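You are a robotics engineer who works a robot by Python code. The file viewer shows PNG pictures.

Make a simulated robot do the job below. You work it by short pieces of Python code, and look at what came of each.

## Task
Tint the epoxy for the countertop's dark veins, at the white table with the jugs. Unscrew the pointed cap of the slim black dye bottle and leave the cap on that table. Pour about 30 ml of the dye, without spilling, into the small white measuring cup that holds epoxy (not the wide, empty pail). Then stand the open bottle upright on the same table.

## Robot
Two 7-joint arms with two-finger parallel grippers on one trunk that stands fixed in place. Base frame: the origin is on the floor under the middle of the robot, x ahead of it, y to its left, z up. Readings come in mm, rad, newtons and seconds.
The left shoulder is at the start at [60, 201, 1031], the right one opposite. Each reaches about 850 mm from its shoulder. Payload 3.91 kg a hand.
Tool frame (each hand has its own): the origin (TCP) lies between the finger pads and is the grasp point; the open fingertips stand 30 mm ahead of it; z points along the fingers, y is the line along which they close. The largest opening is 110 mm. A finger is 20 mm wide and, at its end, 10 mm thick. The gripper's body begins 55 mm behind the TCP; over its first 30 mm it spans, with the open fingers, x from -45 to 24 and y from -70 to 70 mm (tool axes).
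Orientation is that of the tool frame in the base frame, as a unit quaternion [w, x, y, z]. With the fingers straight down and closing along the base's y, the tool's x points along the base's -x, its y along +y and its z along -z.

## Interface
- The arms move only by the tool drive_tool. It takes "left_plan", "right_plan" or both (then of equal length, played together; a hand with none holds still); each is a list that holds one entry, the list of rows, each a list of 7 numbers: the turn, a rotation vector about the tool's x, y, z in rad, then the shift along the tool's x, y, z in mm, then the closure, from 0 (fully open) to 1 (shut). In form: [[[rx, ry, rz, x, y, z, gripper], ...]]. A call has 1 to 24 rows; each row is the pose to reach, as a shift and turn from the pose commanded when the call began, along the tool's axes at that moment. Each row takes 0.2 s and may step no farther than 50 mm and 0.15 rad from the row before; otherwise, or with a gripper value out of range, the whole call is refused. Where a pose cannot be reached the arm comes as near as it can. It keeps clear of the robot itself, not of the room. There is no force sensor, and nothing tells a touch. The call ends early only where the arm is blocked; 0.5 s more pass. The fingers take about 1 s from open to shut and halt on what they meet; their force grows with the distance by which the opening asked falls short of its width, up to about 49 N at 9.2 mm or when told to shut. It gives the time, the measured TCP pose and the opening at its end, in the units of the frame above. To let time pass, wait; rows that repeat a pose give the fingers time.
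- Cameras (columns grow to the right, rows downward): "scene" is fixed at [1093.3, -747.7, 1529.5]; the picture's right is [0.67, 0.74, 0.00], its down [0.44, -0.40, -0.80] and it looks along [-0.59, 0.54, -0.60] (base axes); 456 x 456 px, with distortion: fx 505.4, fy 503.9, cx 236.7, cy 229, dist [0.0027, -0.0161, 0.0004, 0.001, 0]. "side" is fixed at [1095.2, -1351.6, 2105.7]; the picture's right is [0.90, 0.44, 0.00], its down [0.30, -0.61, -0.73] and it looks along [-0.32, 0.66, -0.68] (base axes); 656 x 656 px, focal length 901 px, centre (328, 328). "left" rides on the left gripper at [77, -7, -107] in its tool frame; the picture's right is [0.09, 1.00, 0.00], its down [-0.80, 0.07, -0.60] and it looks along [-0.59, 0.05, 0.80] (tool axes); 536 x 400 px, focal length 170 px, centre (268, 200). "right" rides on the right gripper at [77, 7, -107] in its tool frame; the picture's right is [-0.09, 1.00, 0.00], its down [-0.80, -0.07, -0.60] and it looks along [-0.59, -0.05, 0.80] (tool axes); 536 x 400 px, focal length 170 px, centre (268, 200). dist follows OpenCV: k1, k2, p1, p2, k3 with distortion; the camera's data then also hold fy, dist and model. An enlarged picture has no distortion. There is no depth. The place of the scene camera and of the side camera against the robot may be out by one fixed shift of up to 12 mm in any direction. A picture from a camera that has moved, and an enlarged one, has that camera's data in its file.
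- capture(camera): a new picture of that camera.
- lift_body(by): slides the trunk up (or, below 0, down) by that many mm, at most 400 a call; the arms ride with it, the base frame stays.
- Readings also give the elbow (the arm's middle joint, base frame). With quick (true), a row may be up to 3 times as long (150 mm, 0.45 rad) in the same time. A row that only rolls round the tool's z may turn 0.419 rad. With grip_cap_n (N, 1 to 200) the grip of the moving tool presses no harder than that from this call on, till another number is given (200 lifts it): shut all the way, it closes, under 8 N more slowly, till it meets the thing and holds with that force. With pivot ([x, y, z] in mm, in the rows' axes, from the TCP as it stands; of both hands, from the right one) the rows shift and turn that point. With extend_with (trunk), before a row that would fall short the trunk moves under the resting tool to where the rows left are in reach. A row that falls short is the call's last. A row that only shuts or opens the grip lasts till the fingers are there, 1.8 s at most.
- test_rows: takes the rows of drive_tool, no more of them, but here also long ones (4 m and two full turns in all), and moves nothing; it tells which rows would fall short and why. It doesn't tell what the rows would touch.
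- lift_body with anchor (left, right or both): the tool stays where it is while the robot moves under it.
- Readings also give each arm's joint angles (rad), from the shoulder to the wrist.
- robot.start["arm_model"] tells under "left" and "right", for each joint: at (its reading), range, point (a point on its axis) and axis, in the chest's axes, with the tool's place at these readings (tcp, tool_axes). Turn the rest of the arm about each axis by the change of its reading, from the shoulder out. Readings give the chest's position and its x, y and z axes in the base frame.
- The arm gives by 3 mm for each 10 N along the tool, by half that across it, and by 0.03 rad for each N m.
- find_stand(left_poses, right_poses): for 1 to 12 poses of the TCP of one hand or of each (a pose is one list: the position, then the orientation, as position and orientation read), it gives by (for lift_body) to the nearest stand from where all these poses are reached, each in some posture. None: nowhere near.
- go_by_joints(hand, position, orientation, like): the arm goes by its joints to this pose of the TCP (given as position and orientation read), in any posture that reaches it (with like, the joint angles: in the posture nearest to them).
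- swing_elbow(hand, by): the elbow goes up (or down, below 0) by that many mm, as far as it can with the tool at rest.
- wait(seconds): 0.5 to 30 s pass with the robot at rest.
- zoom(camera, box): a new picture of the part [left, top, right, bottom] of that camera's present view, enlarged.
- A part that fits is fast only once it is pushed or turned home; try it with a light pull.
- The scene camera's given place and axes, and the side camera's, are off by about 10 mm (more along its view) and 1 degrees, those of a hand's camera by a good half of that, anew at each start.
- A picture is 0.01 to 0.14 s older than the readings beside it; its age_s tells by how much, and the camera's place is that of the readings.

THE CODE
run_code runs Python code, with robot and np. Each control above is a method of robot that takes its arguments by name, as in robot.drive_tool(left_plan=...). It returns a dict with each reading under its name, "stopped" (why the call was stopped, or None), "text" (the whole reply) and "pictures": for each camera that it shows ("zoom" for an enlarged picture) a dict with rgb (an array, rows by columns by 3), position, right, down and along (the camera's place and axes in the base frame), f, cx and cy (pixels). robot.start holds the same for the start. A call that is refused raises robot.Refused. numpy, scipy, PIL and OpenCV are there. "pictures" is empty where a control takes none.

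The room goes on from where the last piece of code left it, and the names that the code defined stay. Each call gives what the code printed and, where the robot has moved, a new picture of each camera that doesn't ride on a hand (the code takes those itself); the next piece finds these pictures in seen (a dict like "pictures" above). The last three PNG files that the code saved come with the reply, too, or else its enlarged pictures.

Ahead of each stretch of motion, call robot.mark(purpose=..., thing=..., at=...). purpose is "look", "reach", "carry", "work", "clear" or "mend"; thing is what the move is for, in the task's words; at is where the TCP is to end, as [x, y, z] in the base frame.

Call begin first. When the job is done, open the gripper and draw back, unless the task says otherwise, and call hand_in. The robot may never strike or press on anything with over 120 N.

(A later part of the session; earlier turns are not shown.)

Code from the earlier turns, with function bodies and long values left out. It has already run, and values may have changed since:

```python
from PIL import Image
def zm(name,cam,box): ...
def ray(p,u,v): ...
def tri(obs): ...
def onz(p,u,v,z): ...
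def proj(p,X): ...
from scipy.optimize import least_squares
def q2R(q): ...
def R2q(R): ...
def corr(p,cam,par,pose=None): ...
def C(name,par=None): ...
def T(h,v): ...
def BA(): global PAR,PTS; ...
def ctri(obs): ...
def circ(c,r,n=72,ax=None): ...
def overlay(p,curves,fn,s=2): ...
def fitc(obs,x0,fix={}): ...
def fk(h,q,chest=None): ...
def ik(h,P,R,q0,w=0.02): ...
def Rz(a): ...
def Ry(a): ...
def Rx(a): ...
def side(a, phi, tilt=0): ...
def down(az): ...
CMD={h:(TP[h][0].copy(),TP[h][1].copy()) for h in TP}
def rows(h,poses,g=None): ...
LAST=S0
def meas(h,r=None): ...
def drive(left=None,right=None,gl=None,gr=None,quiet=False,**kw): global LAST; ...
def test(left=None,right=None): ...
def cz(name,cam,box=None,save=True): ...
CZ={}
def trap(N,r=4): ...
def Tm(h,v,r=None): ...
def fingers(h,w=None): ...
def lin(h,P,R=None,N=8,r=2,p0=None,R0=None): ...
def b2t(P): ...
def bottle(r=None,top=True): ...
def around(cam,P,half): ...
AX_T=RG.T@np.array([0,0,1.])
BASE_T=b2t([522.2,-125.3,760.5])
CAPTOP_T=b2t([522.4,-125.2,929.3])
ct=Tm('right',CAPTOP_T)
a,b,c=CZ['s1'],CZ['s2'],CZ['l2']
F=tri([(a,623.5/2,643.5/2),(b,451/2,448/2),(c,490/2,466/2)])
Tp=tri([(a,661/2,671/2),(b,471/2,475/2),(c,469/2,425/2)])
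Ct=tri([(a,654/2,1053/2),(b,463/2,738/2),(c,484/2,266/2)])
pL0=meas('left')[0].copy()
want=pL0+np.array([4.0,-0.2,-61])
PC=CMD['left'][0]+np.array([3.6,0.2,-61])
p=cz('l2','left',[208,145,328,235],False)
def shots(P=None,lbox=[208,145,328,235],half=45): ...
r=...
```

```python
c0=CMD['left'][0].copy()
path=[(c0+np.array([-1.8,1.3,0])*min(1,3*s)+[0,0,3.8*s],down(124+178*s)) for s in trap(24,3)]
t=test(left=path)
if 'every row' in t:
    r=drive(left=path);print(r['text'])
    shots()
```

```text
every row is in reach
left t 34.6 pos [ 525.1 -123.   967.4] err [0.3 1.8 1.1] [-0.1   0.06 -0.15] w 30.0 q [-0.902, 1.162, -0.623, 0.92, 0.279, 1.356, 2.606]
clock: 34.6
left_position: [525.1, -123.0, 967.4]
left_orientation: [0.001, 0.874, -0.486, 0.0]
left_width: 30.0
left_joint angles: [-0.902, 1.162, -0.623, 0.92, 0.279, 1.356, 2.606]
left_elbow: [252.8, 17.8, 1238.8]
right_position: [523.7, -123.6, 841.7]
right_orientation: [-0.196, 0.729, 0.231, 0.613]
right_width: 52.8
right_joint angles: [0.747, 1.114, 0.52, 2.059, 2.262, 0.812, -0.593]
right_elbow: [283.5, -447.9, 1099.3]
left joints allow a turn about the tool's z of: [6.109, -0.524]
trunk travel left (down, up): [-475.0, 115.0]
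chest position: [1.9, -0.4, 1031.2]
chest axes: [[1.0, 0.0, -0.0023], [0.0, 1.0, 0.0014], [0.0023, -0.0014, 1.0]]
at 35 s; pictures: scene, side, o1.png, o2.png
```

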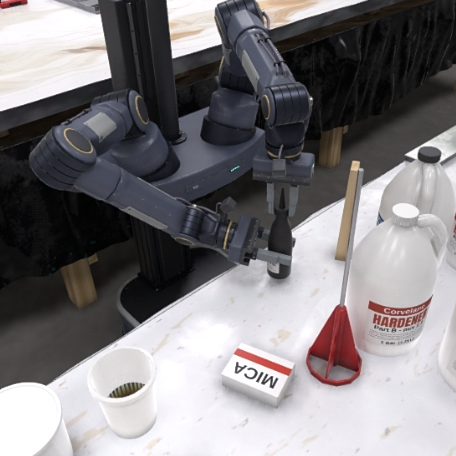

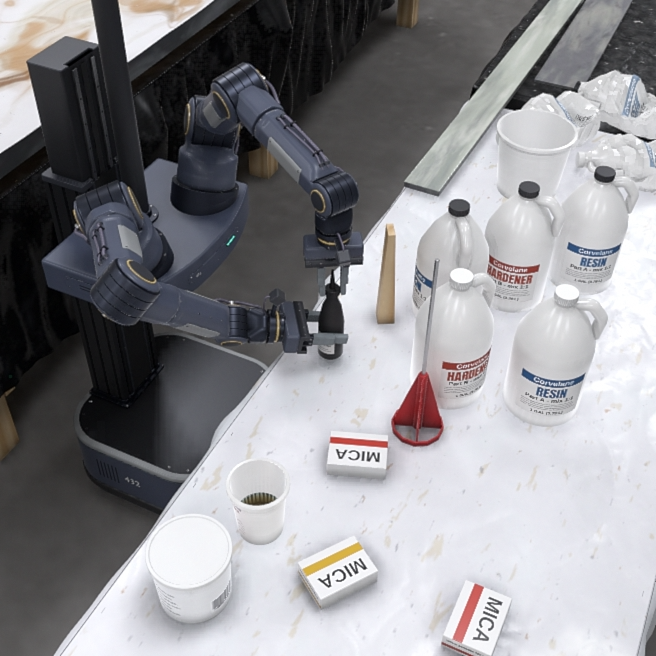

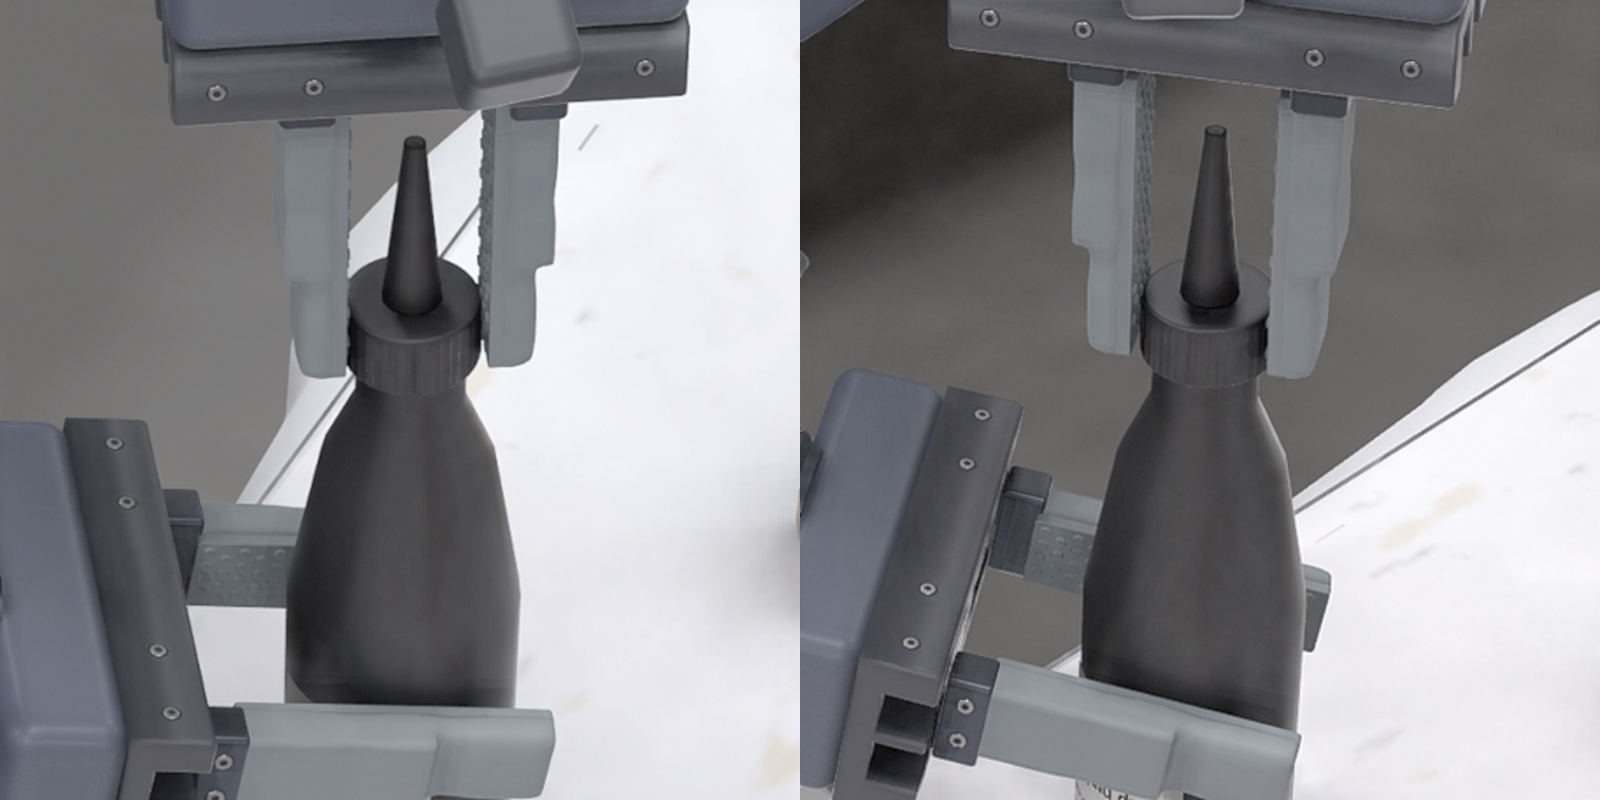

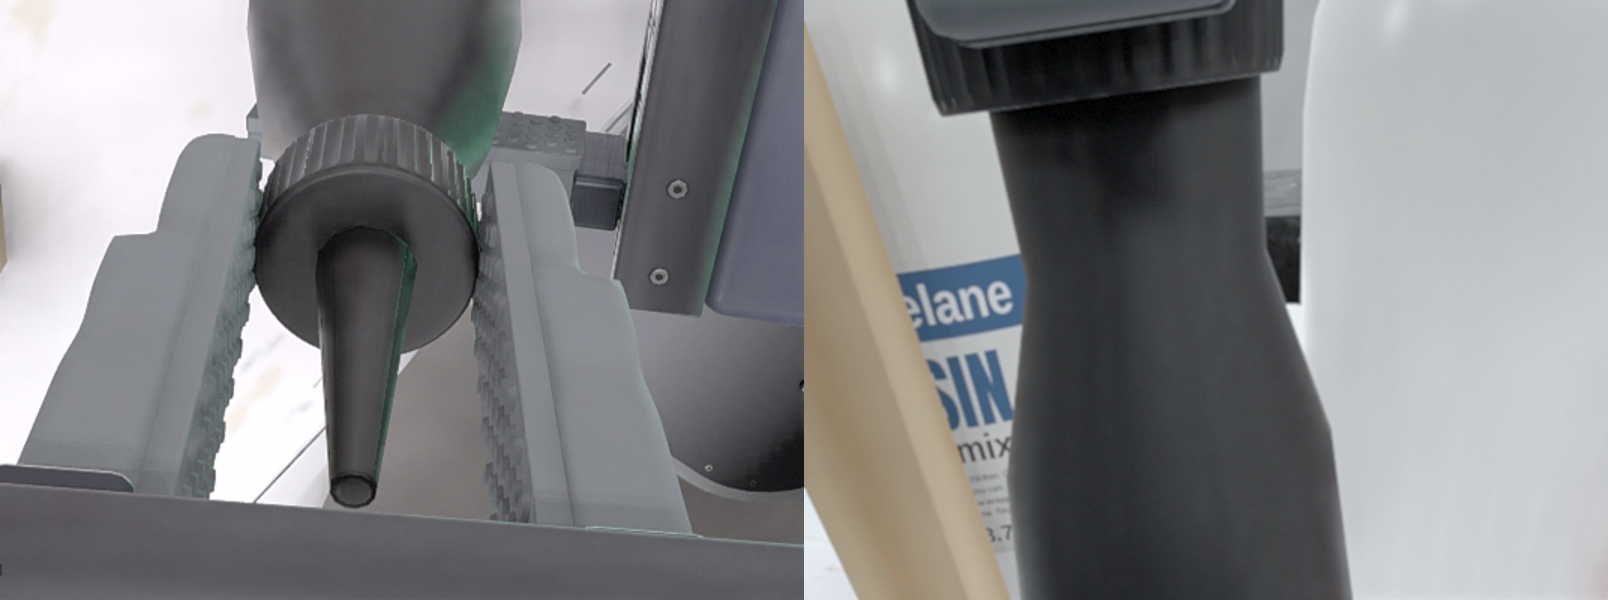

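```python
c0=CMD['left'][0].copy();zr=LAST['right_position'][2]
r=drive(left=lin('left',c0+[0,0,6],down(312),N=3,r=1));print(r['right_position'],zr,r['right_width'])
shots()
```

```text
left t 35.6 pos [ 524.8 -124.1  974.2] err [-0.   0.7  1.9] [ 0.05  0.1  -0.16] w 30.0 q [-0.918, 1.164, -0.656, 0.915, 0.307, 1.374, 2.77]
[523.4, -123.7, 842.0] 841.7 52.8
at 36 s; pictures: scene, side, o1.png, o2.png
```

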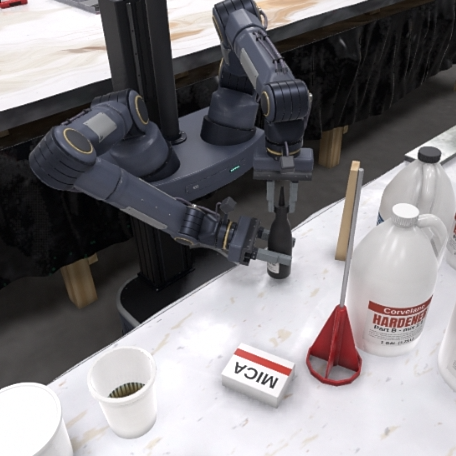

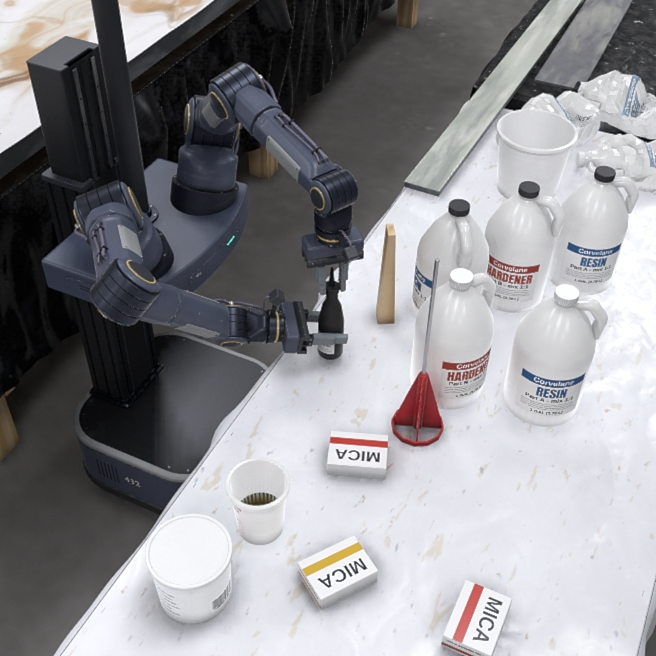

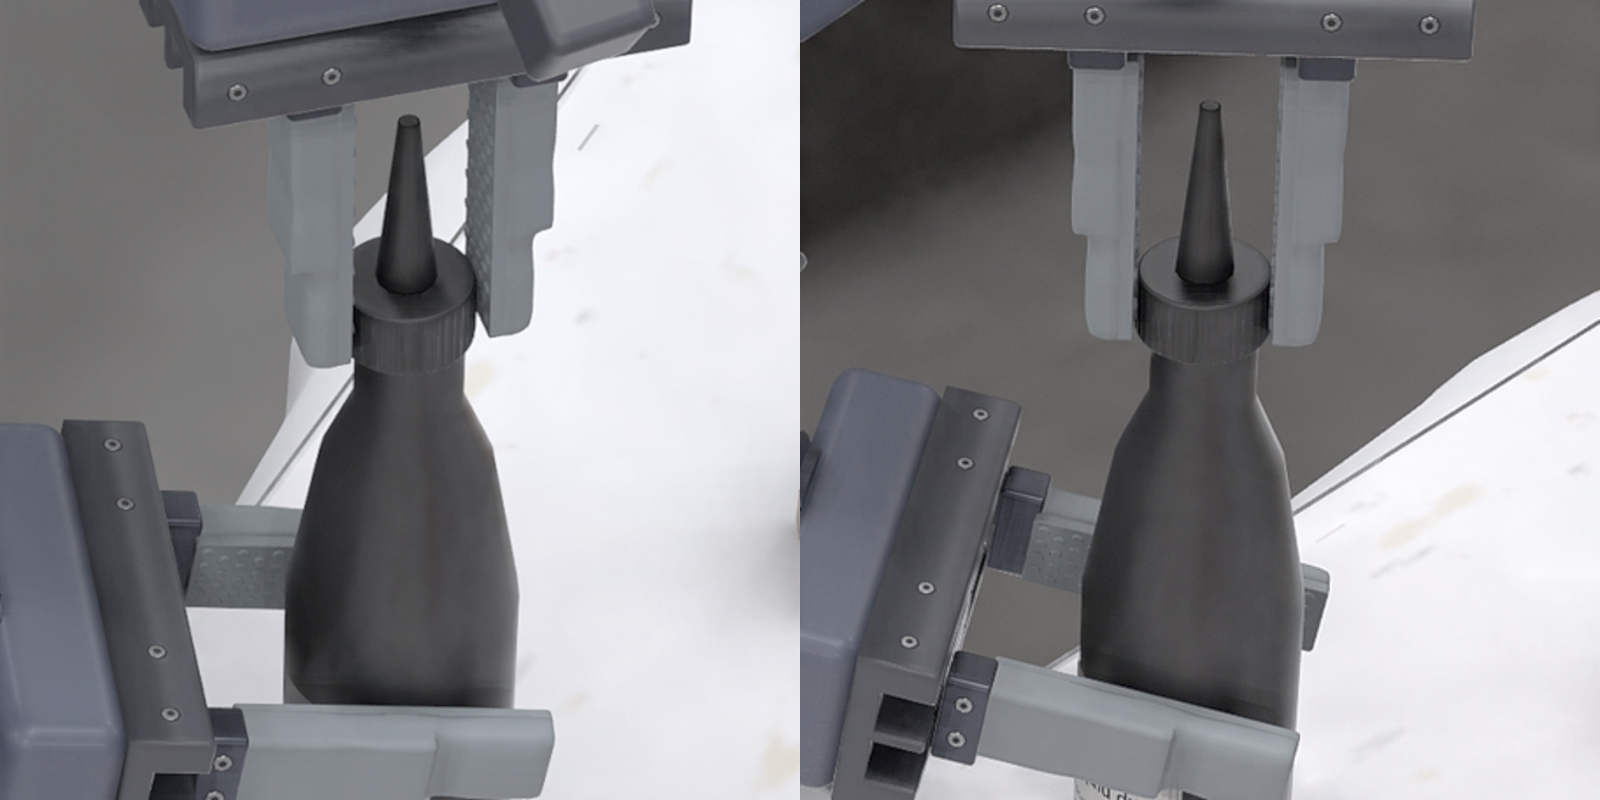

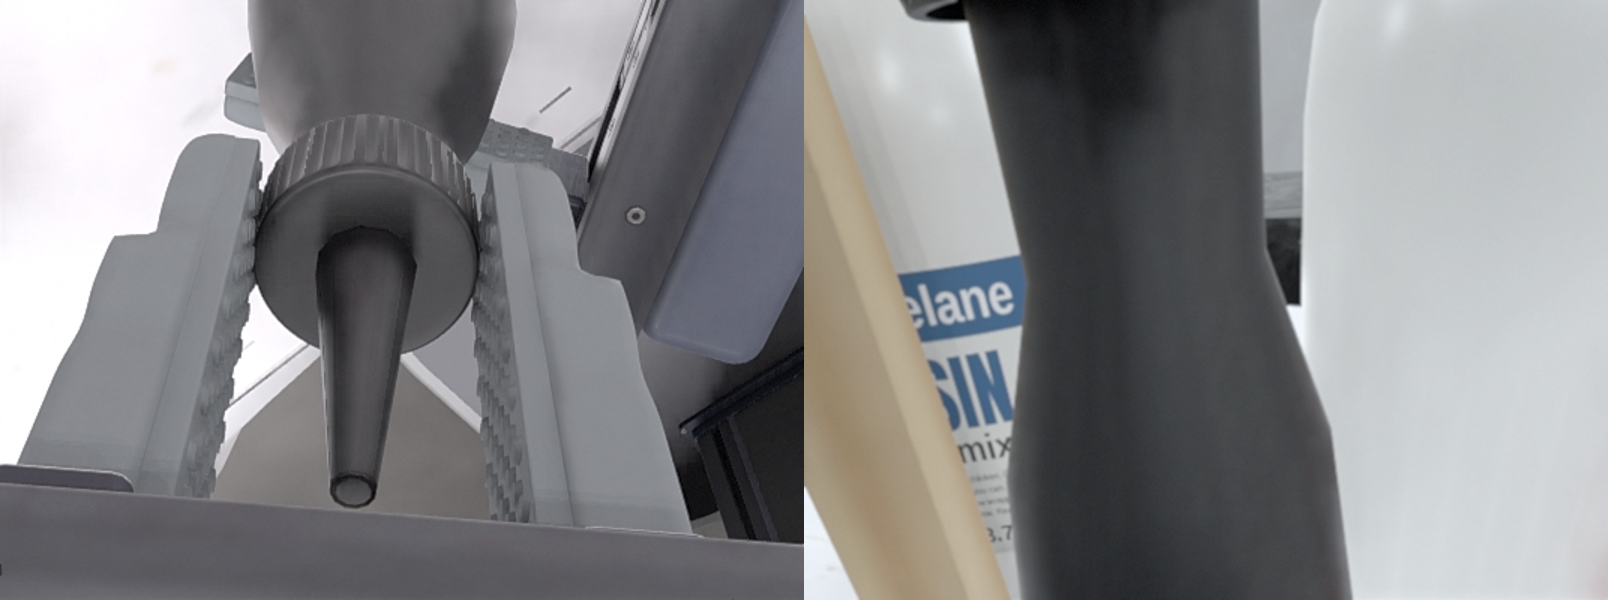

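```python
robot.mark(purpose='carry',thing='pointed cap',at=[520.,-115.,793.])
c0=CMD['left'][0].copy()
r=drive(left=lin('left',c0+[-4,12,42],down(290),N=5,r=2)) if False else None
path=[(c0+np.array([-6,22,0])*max(0,(s-0.3)/0.7)**1.5+[0,0,45*s],down(312-24*s)) for s in trap(5,2)]
r=drive(left=path);print(r['right_position'],r['right_width'])
m=Tm('right',CAPTOP_T)
def gam(p,sz,g=0.55): return Image.fromarray(p['rgb']).resize(sz,Image.BICUBIC).point(lambda v:int(255*(v/255)**g))
p=cz('l1','left',None,False);u,v=proj(p,m);print(u,v)
p=cz('l2','left',[int(u-45),int(v-33),int(u+45),int(v+34)],False);gam(p,(1072,800),0.45).save('o3.png')
p=cz('s1','side',around('side',m,25),False);gam(p,(984,984)).save('o1.png')
p=cz('s2','scene',around('scene',m,25),False);gam(p,(912,912)).save('o2.png')
```

```text
left t 37.0 pos [ 519.  -101.3 1019.1] err [0.2 1.5 1.8] [ 0.25 -0.04 -0.02] w 30.0 q [-0.902, 1.051, -0.597, 0.935, 0.209, 1.436, 2.367]
[523.5, -123.7, 841.8] 52.8
271.68367618757924 136.87966693218553
at 37 s; pictures: scene, side, o3.png, o1.png, o2.png
```

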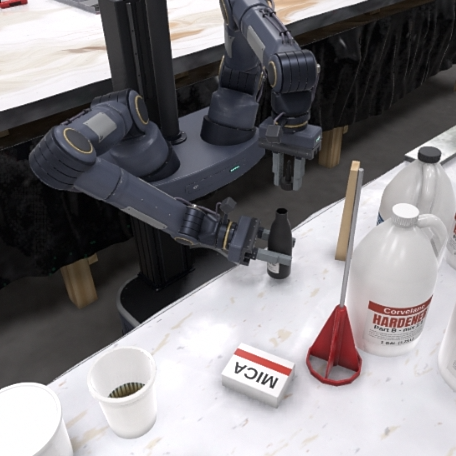

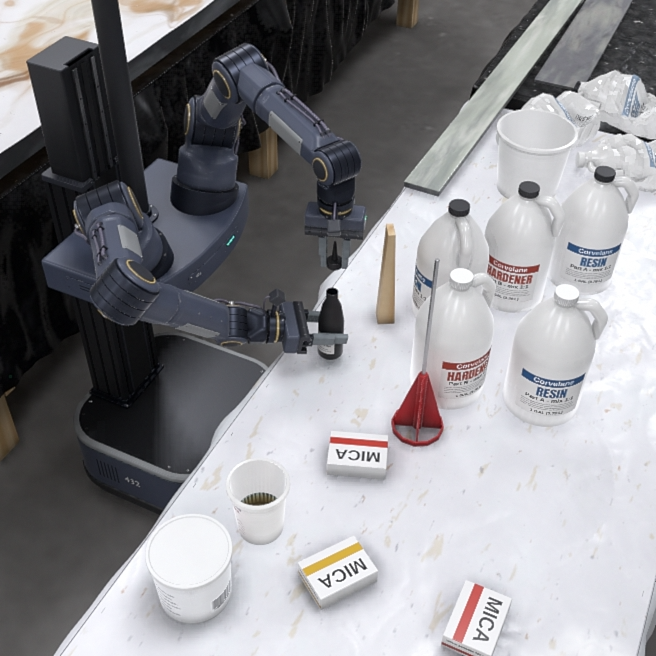

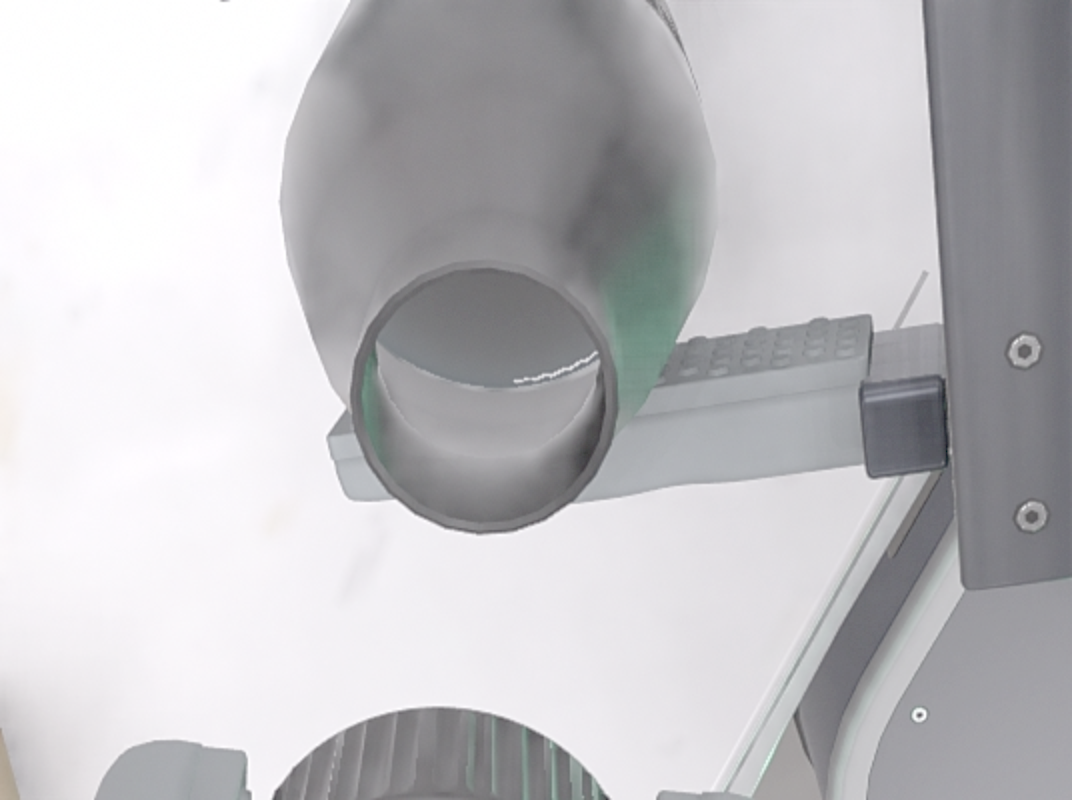

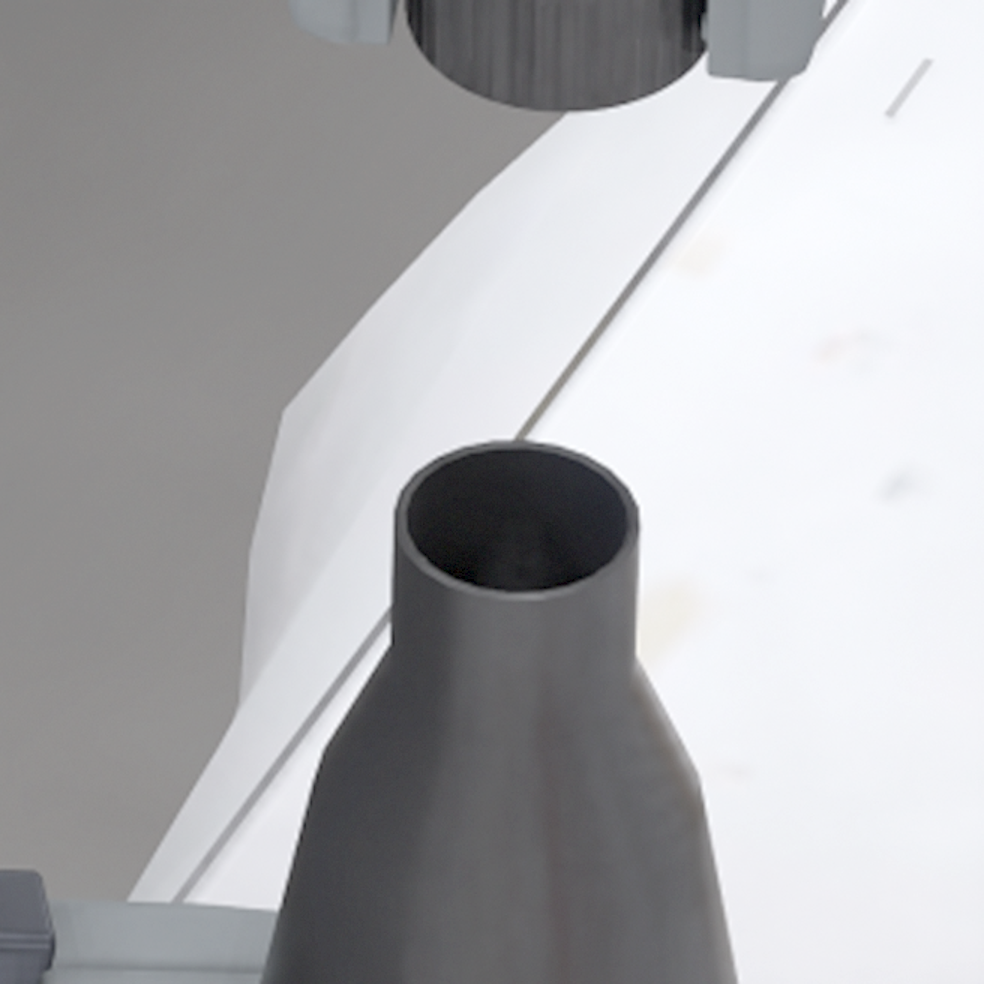

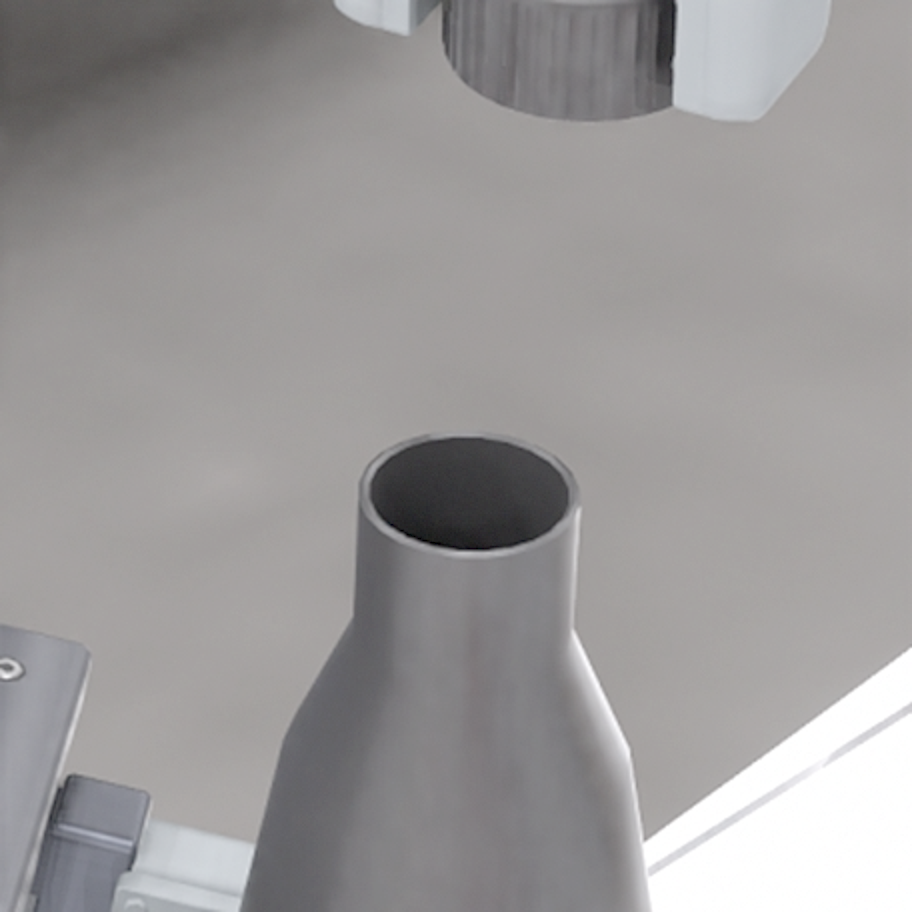

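```python
a,b,c=CZ['s1'],CZ['s2'],CZ['l2']
M=tri([(a,517/1.5,519/1.5),(b,470/2,493/2)]);print('mouth',M,tri([(a,517/1.5,519/1.5),(b,470/2,493/2),(c,243,198.5)]))
zm_=Tm('right',CAPTOP_T)[2]-1.5
print(zm_,onz(a,517/1.5,519/1.5,zm_),onz(b,235,246.5,zm_))
print('outer r',121/1.5*np.linalg.norm(M[0]-a['position'])/a['f'],'inner r',111/1.5*np.linalg.norm(M[0]-a['position'])/a['f'])
mc=onz(c,243,198.5,zm_);print('mouth by left',mc,'r',66*((mc-c['position'])@c['along'])/c['f'])
H=np.array([0,2,89.5,132.5,149,167.]);RI=np.array([22,25.5,25.5,18,11.4,11.4])
zb=Tm('right',BASE_T)[2]
for u,v in[(497,387),(385,352),(598,357)]:
    for z in np.arange(zm_-18,zb,-0.5):
        X=onz(c,u/2,v/2,z)
        if np.linalg.norm(X[:2]-mc[:2])>np.interp(z-zb,H,RI):print('level above base',z-zb);break
# volume that the bottle keeps at a tilt
gx,gy,gz=np.meshgrid(np.arange(-26,26,0.5)+.25,np.arange(-26,26,1.)+.5,np.arange(1.5,167,1.),indexing='ij')
ins=gx**2+gy**2<np.interp(gz,H,RI)**2;vx,vz=gx[ins],gz[ins];dv=0.5e-3
print('full',ins.sum()*dv,[(h,round((vz<h).sum()*dv)) for h in(80,90,100,105,110,115,120)])
def keep(th,head=0):
    t=np.radians(th);return (((vz-167)*np.cos(t)-(vx-11.4)*np.sin(t))<head).sum()*dv
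print([(th,round(keep(th))) for th in range(40,100,3)])
```

```text
mouth (array([ 523.4, -123.3,  940.6]), [0.0, 0.0]) (array([ 525.1, -123.5,  941.6]), [1.5, 1.1, 2.5])
942.4977633107969 [ 524.3 -125.3  942.5] [ 525.2 -125.2  942.5]
outer r 12.164726442627934 inner r 11.159377149848765
mouth by left [ 527.2 -122.2  942.5] r 11.848932096071017
level above base 73.29867419433094
level above base 72.79867419433094
level above base 74.79867419433094
full 263.18 [(80, 161), (90, 181), (100, 200), (105, 208), (110, 216), (115, 223), (120, 230)]
[(40, 259), (43, 259), (46, 258), (49, 257), (52, 256), (55, 255), (58, 253), (61, 250), (64, 246), (67, 241), (70, 232), (73, 221), (76, 203), (79, 176), (82, 143), (85, 109), (88, 75), (91, 43), (94, 17), (97, 4)]
at 37 s; pictures: none, as the robot has not moved
```

```python
from scipy.ndimage import map_coordinates
CUP=np.array([595.7,-561.0]);RIM=884.
def rin(z): return 41.6+(z-802)*0.07
BOX={'side':[205,445,315,555],'scene':[70,335,180,445]}
def level(p,span=32,dbg=False):
    g=p['rgb'].astype(float).mean(2)
    az0=np.arctan2(*(CUP-p['position'][:2])[::-1]);zs=np.arange(822,795,-0.05);out=[]
    for a_ in az0+np.radians(np.arange(-span,span+.1,1.0)):
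        X=np.stack([CUP[0]+rin(zs)*np.cos(a_),CUP[1]+rin(zs)*np.sin(a_),zs],1);uv=proj(p,X)
        I=map_coordinates(g,[uv[:,1]-.5,uv[:,0]-.5],order=1);top=np.median(I[:40])
        if top<130:out.append(np.nan);continue
        k=np.argmax(I<top*0.72)
        if k==0:out.append(np.nan);continue
        lo=np.min(I[k:k+30]);hi=np.median(I[max(0,k-45):max(1,k-20)]);k0=max(0,k-20)
        k=k0+np.argmax(I[k0:]<(lo+hi)/2);out.append(zs[k])
    return np.array(out)
L0={}
for cam in BOX:
    ls=[level(cz('c_'+cam,cam,BOX[cam],False)) for i in range(3)]
    L0[cam]=np.nanmedian(ls,0);print(cam,[round(float(np.nanmedian(l)),2) for l in ls]);print(L0[cam][::3].round(1))
    CZ['base_'+cam]=CZ['c_'+cam]
# radius of the epoxy's edge from its arc
for cam in BOX:
    p=CZ['base_'+cam];az0=np.arctan2(*(CUP-p['position'][:2])[::-1]);l=level(p,42);A=az0+np.radians(np.arange(-42,42.1,1.0));ok=~np.isnan(l)
    uv=proj(p,np.stack([CUP[0]+rin(l)*np.cos(A),CUP[1]+rin(l)*np.sin(A),l],1)[ok])
    X=np.array([onz(p,u,v,802.)[:2] for u,v in uv])
    s=least_squares(lambda y:np.linalg.norm(X-y[:2],axis=1)-y[2],[*CUP,41],loss='soft_l1',f_scale=0.3);print(cam,s.x.round(1))
def vol(z0,dz): return np.pi*rin(z0+dz/2)**2*dz/1000
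print(vol(802,5.5))
```

```text
side [800.6, 800.6, 800.6]
[800.4 800.4 799.9 800.5 800.5 800.  800.6 800.7 800.7 800.2 800.7 800.8
 800.3 800.9 800.9 800.6 801.1 801.1 801.2 800.9 801.2 801.2]
scene [800.45, 800.45, 800.45]
[799.9 800.4 800.1 800.1 800.6 800.4 800.  800.5 800.5 799.9 800.3 800.5
 798.8 798.9 800.6 800.6 798.9 800.5 800.6 798.7 800.6 800.6]
side [ 595.7 -562.3   41.6]
scene [ 597.  -561.6   41.5]
30.17930710398459
at 37 s; pictures: 101_zoom.png, 102_zoom.png, 103_zoom.png
```

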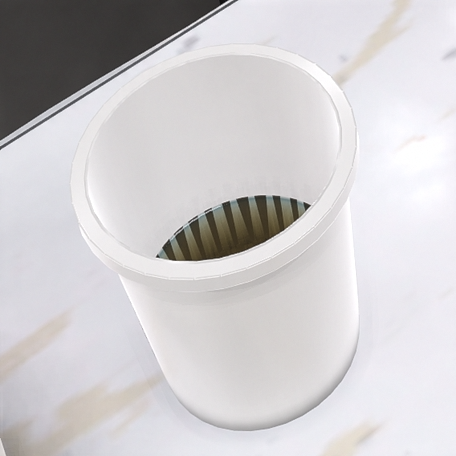

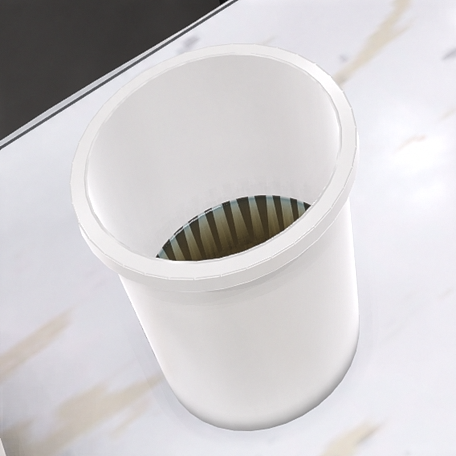

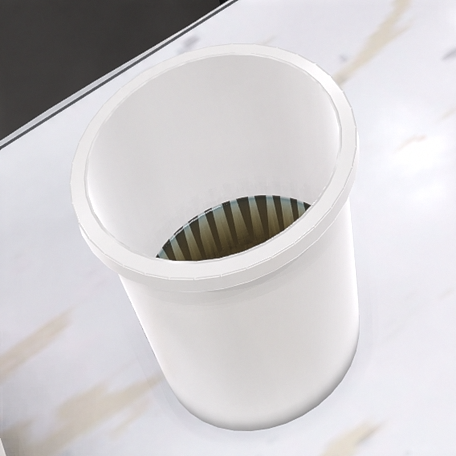

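```python
pR,RR=meas('right');MOUTH_T=RR.T@(np.array([523.8,-123.9,941.3])-pR);print(MOUTH_T,CAPTOP_T)
LIP_T=MOUTH_T+np.array([0,11.7,0])
A=12.;tdir=np.array([np.sin(np.radians(A)),-np.cos(np.radians(A))])
def hlip(th): return np.interp(th,[0,30,45,55,65,72,78,120],[115,100,78,61,46,36,30,30])
def back(th): return np.interp(th,[0,20,40,55,120],[135,75,25,12,12])
def pourpose(th,dl=(0,0,0)):
    R=side(A,10,th);Lw=np.array([*(CUP-back(th)*tdir),RIM+hlip(th)])+dl
    return Lw-R@LIP_T,R
def clearance(P,R):
    ax=R@AX_T;b=P+R@BASE_T;e1=np.cross(ax,R[:,1]);e1/=np.linalg.norm(e1);e2=np.cross(ax,e1);t=np.linspace(0,2*np.pi,36)
    pts=np.concatenate([b+ax*h+(np.interp(h,H,RI)+1)*(np.outer(np.cos(t),e1)+np.outer(np.sin(t),e2)) for h in np.arange(0,168,3)])
    g=np.array([[x,y,z] for x in(-10,10) for y in(-44,44) for z in(-50,0,30)]+[[x,y,z] for x in(-45,24) for y in(-70,0,70) for z in(-55,-100)]+[[x,y,z] for x in(55,100) for y in(-20,30) for z in(-85,-130)])
    out=[]
    for Q in(pts,P+g@R.T):
        dr=np.maximum(0,np.linalg.norm(Q[:,:2]-CUP,axis=1)-54);dz=np.maximum(0,Q[:,2]-RIM);out.append(round(float(np.hypot(dr,dz).min()),1))
    return out,round(float(pts[:,2].min()))
for th in(0,10,20,30,40,50,60,66,72,76,80,85,90):P,R=pourpose(th);print(th,P.round(),clearance(P,R))
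W0,R0w=pourpose(0);N=22
g0,gR=CMD['right'];sr=trap(15,4)
pr=[(np.array([*(g0[:2]+(W0[:2]-g0[:2])*s),g0[2]+(W0[2]-g0[2])*(1-(1-s)**2)]),side(35+(A-35)*s,10)) for s in sr];pr+=[pr[-1]]*(N-len(pr))
c0=CMD['left'][0].copy();PCAP=np.array([522,-108,793.]);sl_=np.concatenate([np.zeros(6),1-(1-trap(16,3))**1.4])
pl=[(c0+(PCAP-c0)*s,down(288-18*s)) for s in sl_]
for i in range(0,N,2):print(pl[i][0].round(),pr[i][0].round())
t=test(left=pl,right=pr)
t2=test(right=[pourpose(th) for th in range(0,100,8)])
```

```text
[ 98.03079338   0.21051716 -17.03816985] [100.46431461  -0.47304521 -18.77625408]
0 [ 565. -417.  899.] ([67.2, 44.9], 833)
10 [ 568. -430.  898.] ([55.5, 38.4], 829)
20 [ 570. -443.  900.] ([41.8, 23.6], 829)
30 [ 573. -453.  904.] ([32.7, 14.5], 835)
40 [ 575. -465.  901.] ([18.8, 1.3], 835)
50 [ 575. -463.  899.] ([15.5, 4.4], 838)
60 [ 574. -459.  898.] ([13.6, 10.5], 844)
66 [ 573. -456.  899.] ([13.0, 16.1], 850)
72 [ 573. -453.  901.] ([11.6, 22.1], 856)
76 [ 572. -452.  903.] ([11.7, 21.9], 863)
80 [ 572. -451.  908.] ([13.3, 19.4], 872)
85 [ 572. -451.  917.] ([17.7, 18.3], 886)
90 [ 572. -452.  926.] ([21.8, 17.3], 900)
[ 519. -103. 1017.] [ 524. -130.  842.]
[ 519. -103. 1017.] [ 528. -158.  853.]
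[ 519. -103. 1017.] [ 535. -207.  869.]
[ 519. -103. 1012.] [ 542. -259.  882.]
[ 519. -104.  978.] [ 549. -310.  892.]
[ 520. -105.  936.] [ 557. -361.  897.]
[ 521. -106.  896.] [ 563. -402.  899.]
[ 521. -106.  861.] [ 565. -417.  899.]
[ 521. -107.  830.] [ 565. -417.  899.]
[ 522. -108.  805.] [ 565. -417.  899.]
[ 522. -108.  794.] [ 565. -417.  899.]
every row is in reach
every row is in reach
at 37 s; pictures: scene, side
```

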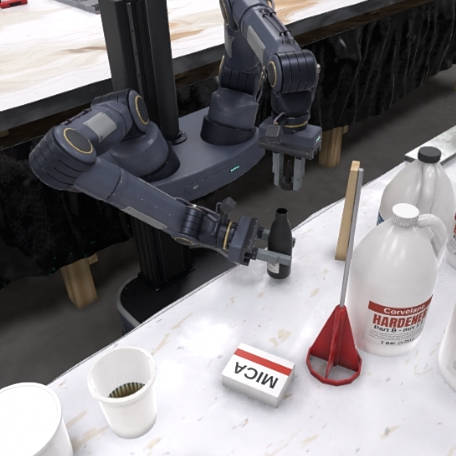

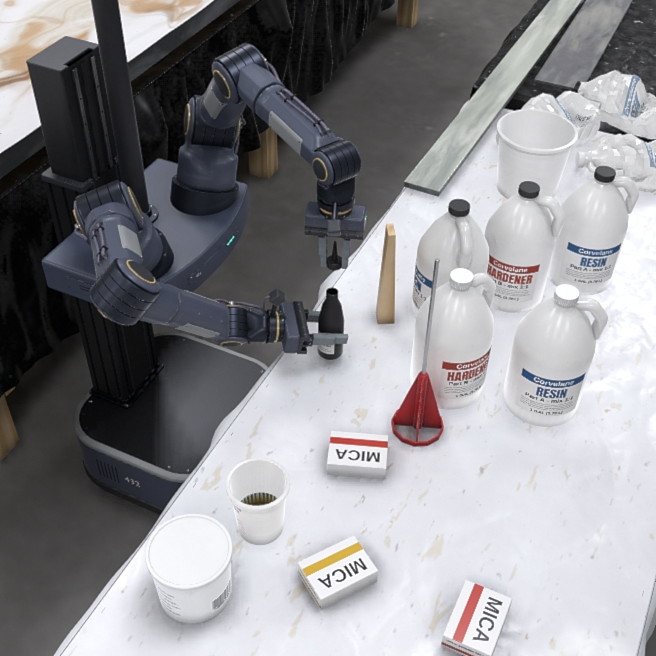

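```python
def hlip(th): return np.interp(th,[0,30,45,55,65,72,78,120],[120,106,86,68,50,38,31,31])
def back(th): return np.interp(th,[0,20,40,50,60,68,120],[145,98,52,32,17,12,12])
for th in(0,10,20,30,40,50,55,60,66,72,76,80,85,90):P,R=pourpose(th);print(th,P.round(),clearance(P,R))
W0,R0w=pourpose(0)
pr=[(np.array([*(g0[:2]+(W0[:2]-g0[:2])*s),g0[2]+(W0[2]-g0[2])*(1-(1-s)**2)]),side(35+(A-35)*s,10)) for s in sr];pr+=[pr[-1]]*(N-len(pr))
t=test(left=pl,right=pr)
if 'every row' in t:
    robot.mark(purpose='carry',thing='pointed cap',at=[float(x) for x in PCAP])
    r=drive(left=pl,right=pr);print(r['text'])
    cp=np.array([522,-108,775.])
    pcs=[circ([*LAST['left_position'][:2],z],15.3) for z in(760,776)]
    p=cz('s1','side',around('side',cp,35),False);overlay(p,pcs,'o1.png',1.5)
    p=cz('s2','scene',around('scene',cp,35),False);overlay(p,pcs,'o2.png')
    p=cz('s3','side',around('side',W0+[0,0,15],60),False);overlay(p,bottle(top=False)+[circ(Tm('right',MOUTH_T),12.2)],'o3.png',1.5)
```

```text
0 [ 563. -408.  904.] ([77.2, 52.9], 838)
10 [ 564. -414.  903.] ([72.7, 53.5], 834)
20 [ 566. -421.  905.] ([65.3, 40.7], 835)
30 [ 567. -429.  910.] ([57.3, 29.9], 841)
40 [ 569. -439.  908.] ([44.4, 17.6], 843)
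50 [ 571. -448.  906.] ([32.3, 13.8], 846)
55 [ 572. -451.  905.] ([26.8, 13.8], 847)
60 [ 573. -454.  904.] ([21.0, 13.7], 850)
66 [ 573. -454.  903.] ([16.9, 17.0], 853)
72 [ 573. -453.  903.] ([13.4, 22.1], 858)
76 [ 572. -452.  905.] ([13.0, 23.0], 865)
80 [ 572. -451.  909.] ([14.3, 20.1], 873)
85 [ 572. -451.  918.] ([18.6, 19.0], 887)
90 [ 572. -452.  927.] ([22.7, 18.0], 901)
every row is in reach
left t 41.7 pos [ 522.  -107.   796.3] err [0.  1.  3.3] [-0.   -0.16 -0.16] w 30.0 q [-0.777, 1.335, -0.463, 1.11, 0.202, 0.942, 2.044]
right t 41.7 pos [ 563.7 -407.   905.8] err [0.9 0.6 1.3] [-0.06 -0.13  0.23] w 52.8 q [1.154, 0.808, 0.604, 1.812, 1.95, 0.663, 0.0]
clock: 41.7
left_position: [522.0, -107.0, 796.3]
left_orientation: [0.001, -0.706, 0.708, -0.001]
left_width: 30.0
left_joint angles: [-0.777, 1.335, -0.463, 1.11, 0.202, 0.942, 2.044]
left_elbow: [291.2, 13.7, 1182.4]
right_position: [563.7, -407.0, 905.8]
right_orientation: [-0.068, 0.761, 0.082, 0.64]
right_width: 52.8
right_joint angles: [1.154, 0.808, 0.604, 1.812, 1.95, 0.663, 0.0]
right_elbow: [158.0, -486.7, 1174.9]
left joints allow a turn about the tool's z of: [5.585, -1.222]
right joints allow a turn about the tool's z of: [4.363, -3.142]
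trunk travel left (down, up): [-475.0, 115.0]
chest position: [1.6, -2.5, 1030.9]
chest axes: [[1.0, 0.0, -0.0022], [0.0, 1.0, 0.0019], [0.0022, -0.0019, 1.0]]
at 42 s; pictures: scene, side, o1.png, o2.png, o3.png
```

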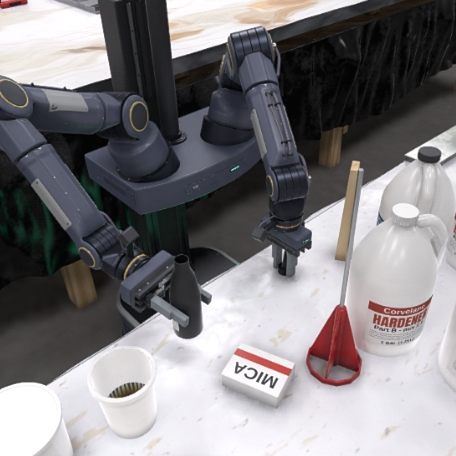

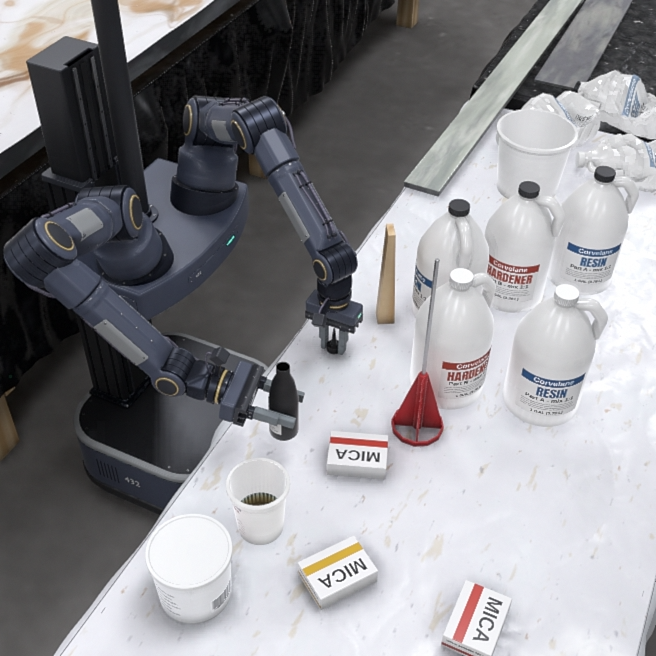

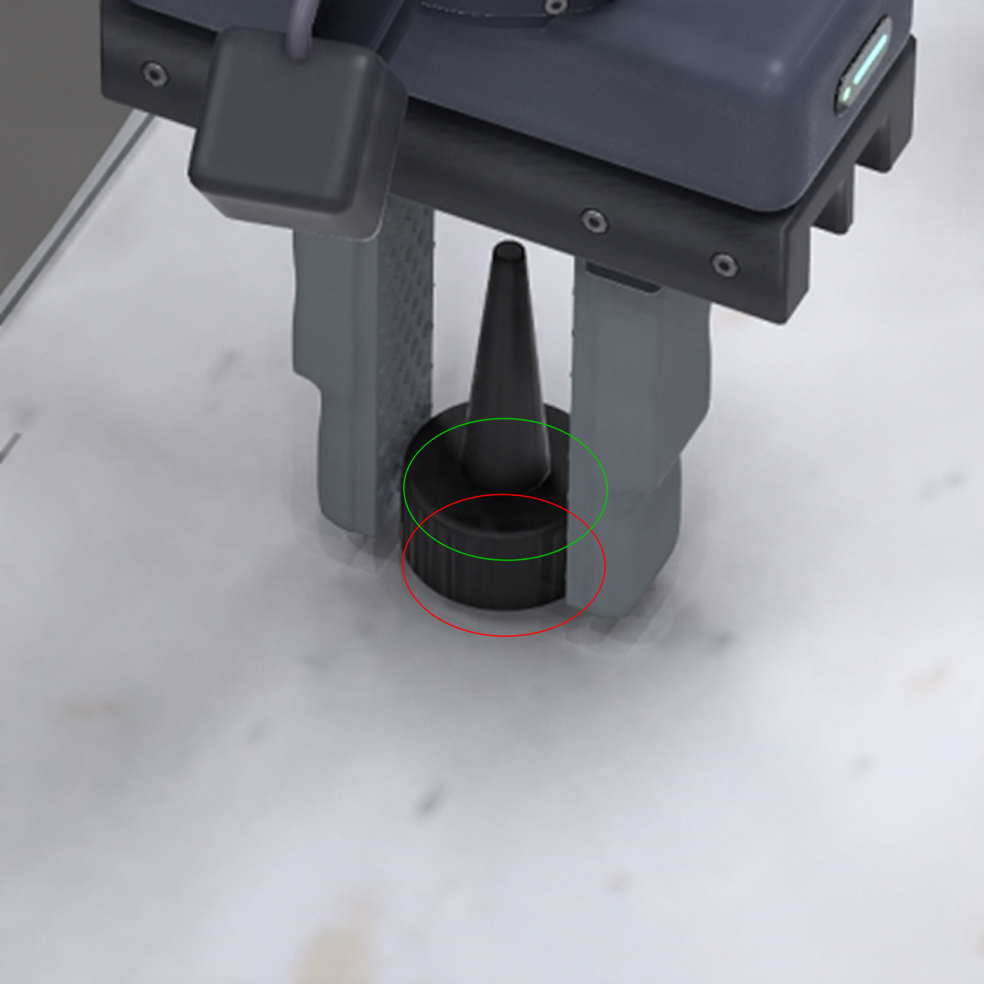

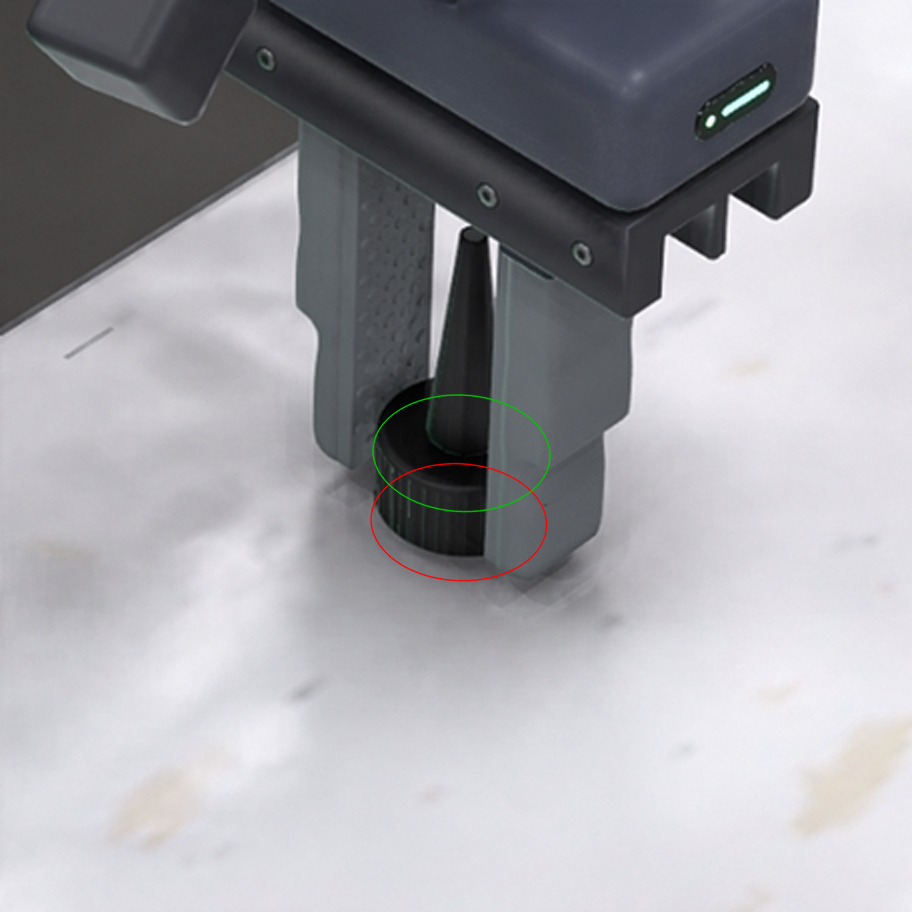

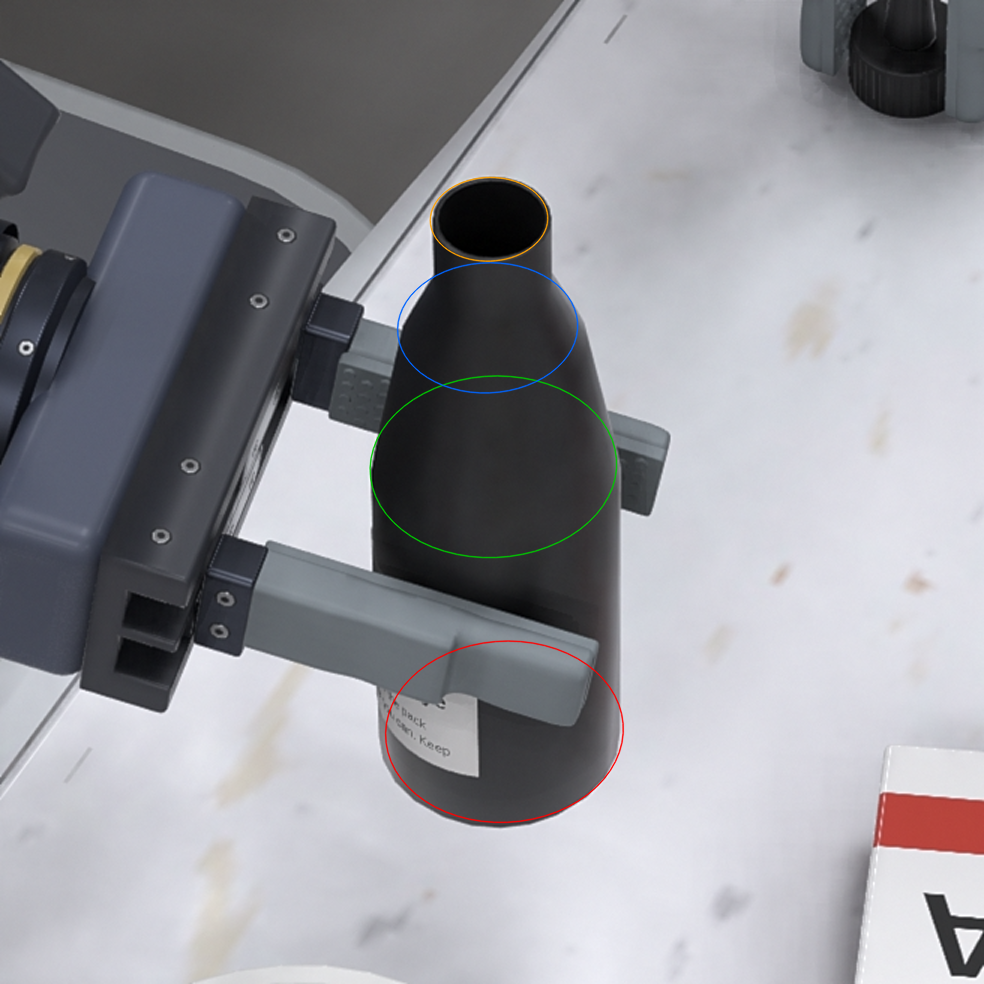

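```python
PC2=PCAP+[0,0,-4.3]
robot.mark(purpose='carry',thing='pointed cap',at=[float(x) for x in PC2])
r=drive(left=lin('left',PC2,N=2,r=1))
p=cz('s1','side',around('side',cp,35),False);overlay(p,pcs,'o1.png',1.5)
if r['left_position'][2]<794:
    PUP=np.array([440,10,1060.])
    robot.mark(purpose='clear',thing='pointed cap',at=[float(x) for x in PUP])
    c0=CMD['left'][0].copy();path=[CMD['left']]
    for s in trap(14,3):
        w=max(0,(s-0.28)/0.72)**1.6
        path.append((np.array([*(c0[:2]+(PUP[:2]-c0[:2])*w),c0[2]+(PUP[2]-c0[2])*s]),down(270-25*w)))
    print([q[0].round() for q in path])
    t=test(left=path)
    if 'every row' in t: r=drive(left=path,gl=0.45)
    p=cz('s2','side',around('side',cp,55),False);overlay(p,pcs,'o2.png',1.5)
```

```text
left t 42.4 pos [ 522.7 -107.4  794.3] err [0.7 0.6 5.6] [ 0.08  0.08 -0.16] w 30.0 q [-0.775, 1.346, -0.463, 1.098, 0.202, 0.948, 2.047]
at 42 s; pictures: scene, side, o1.png
```

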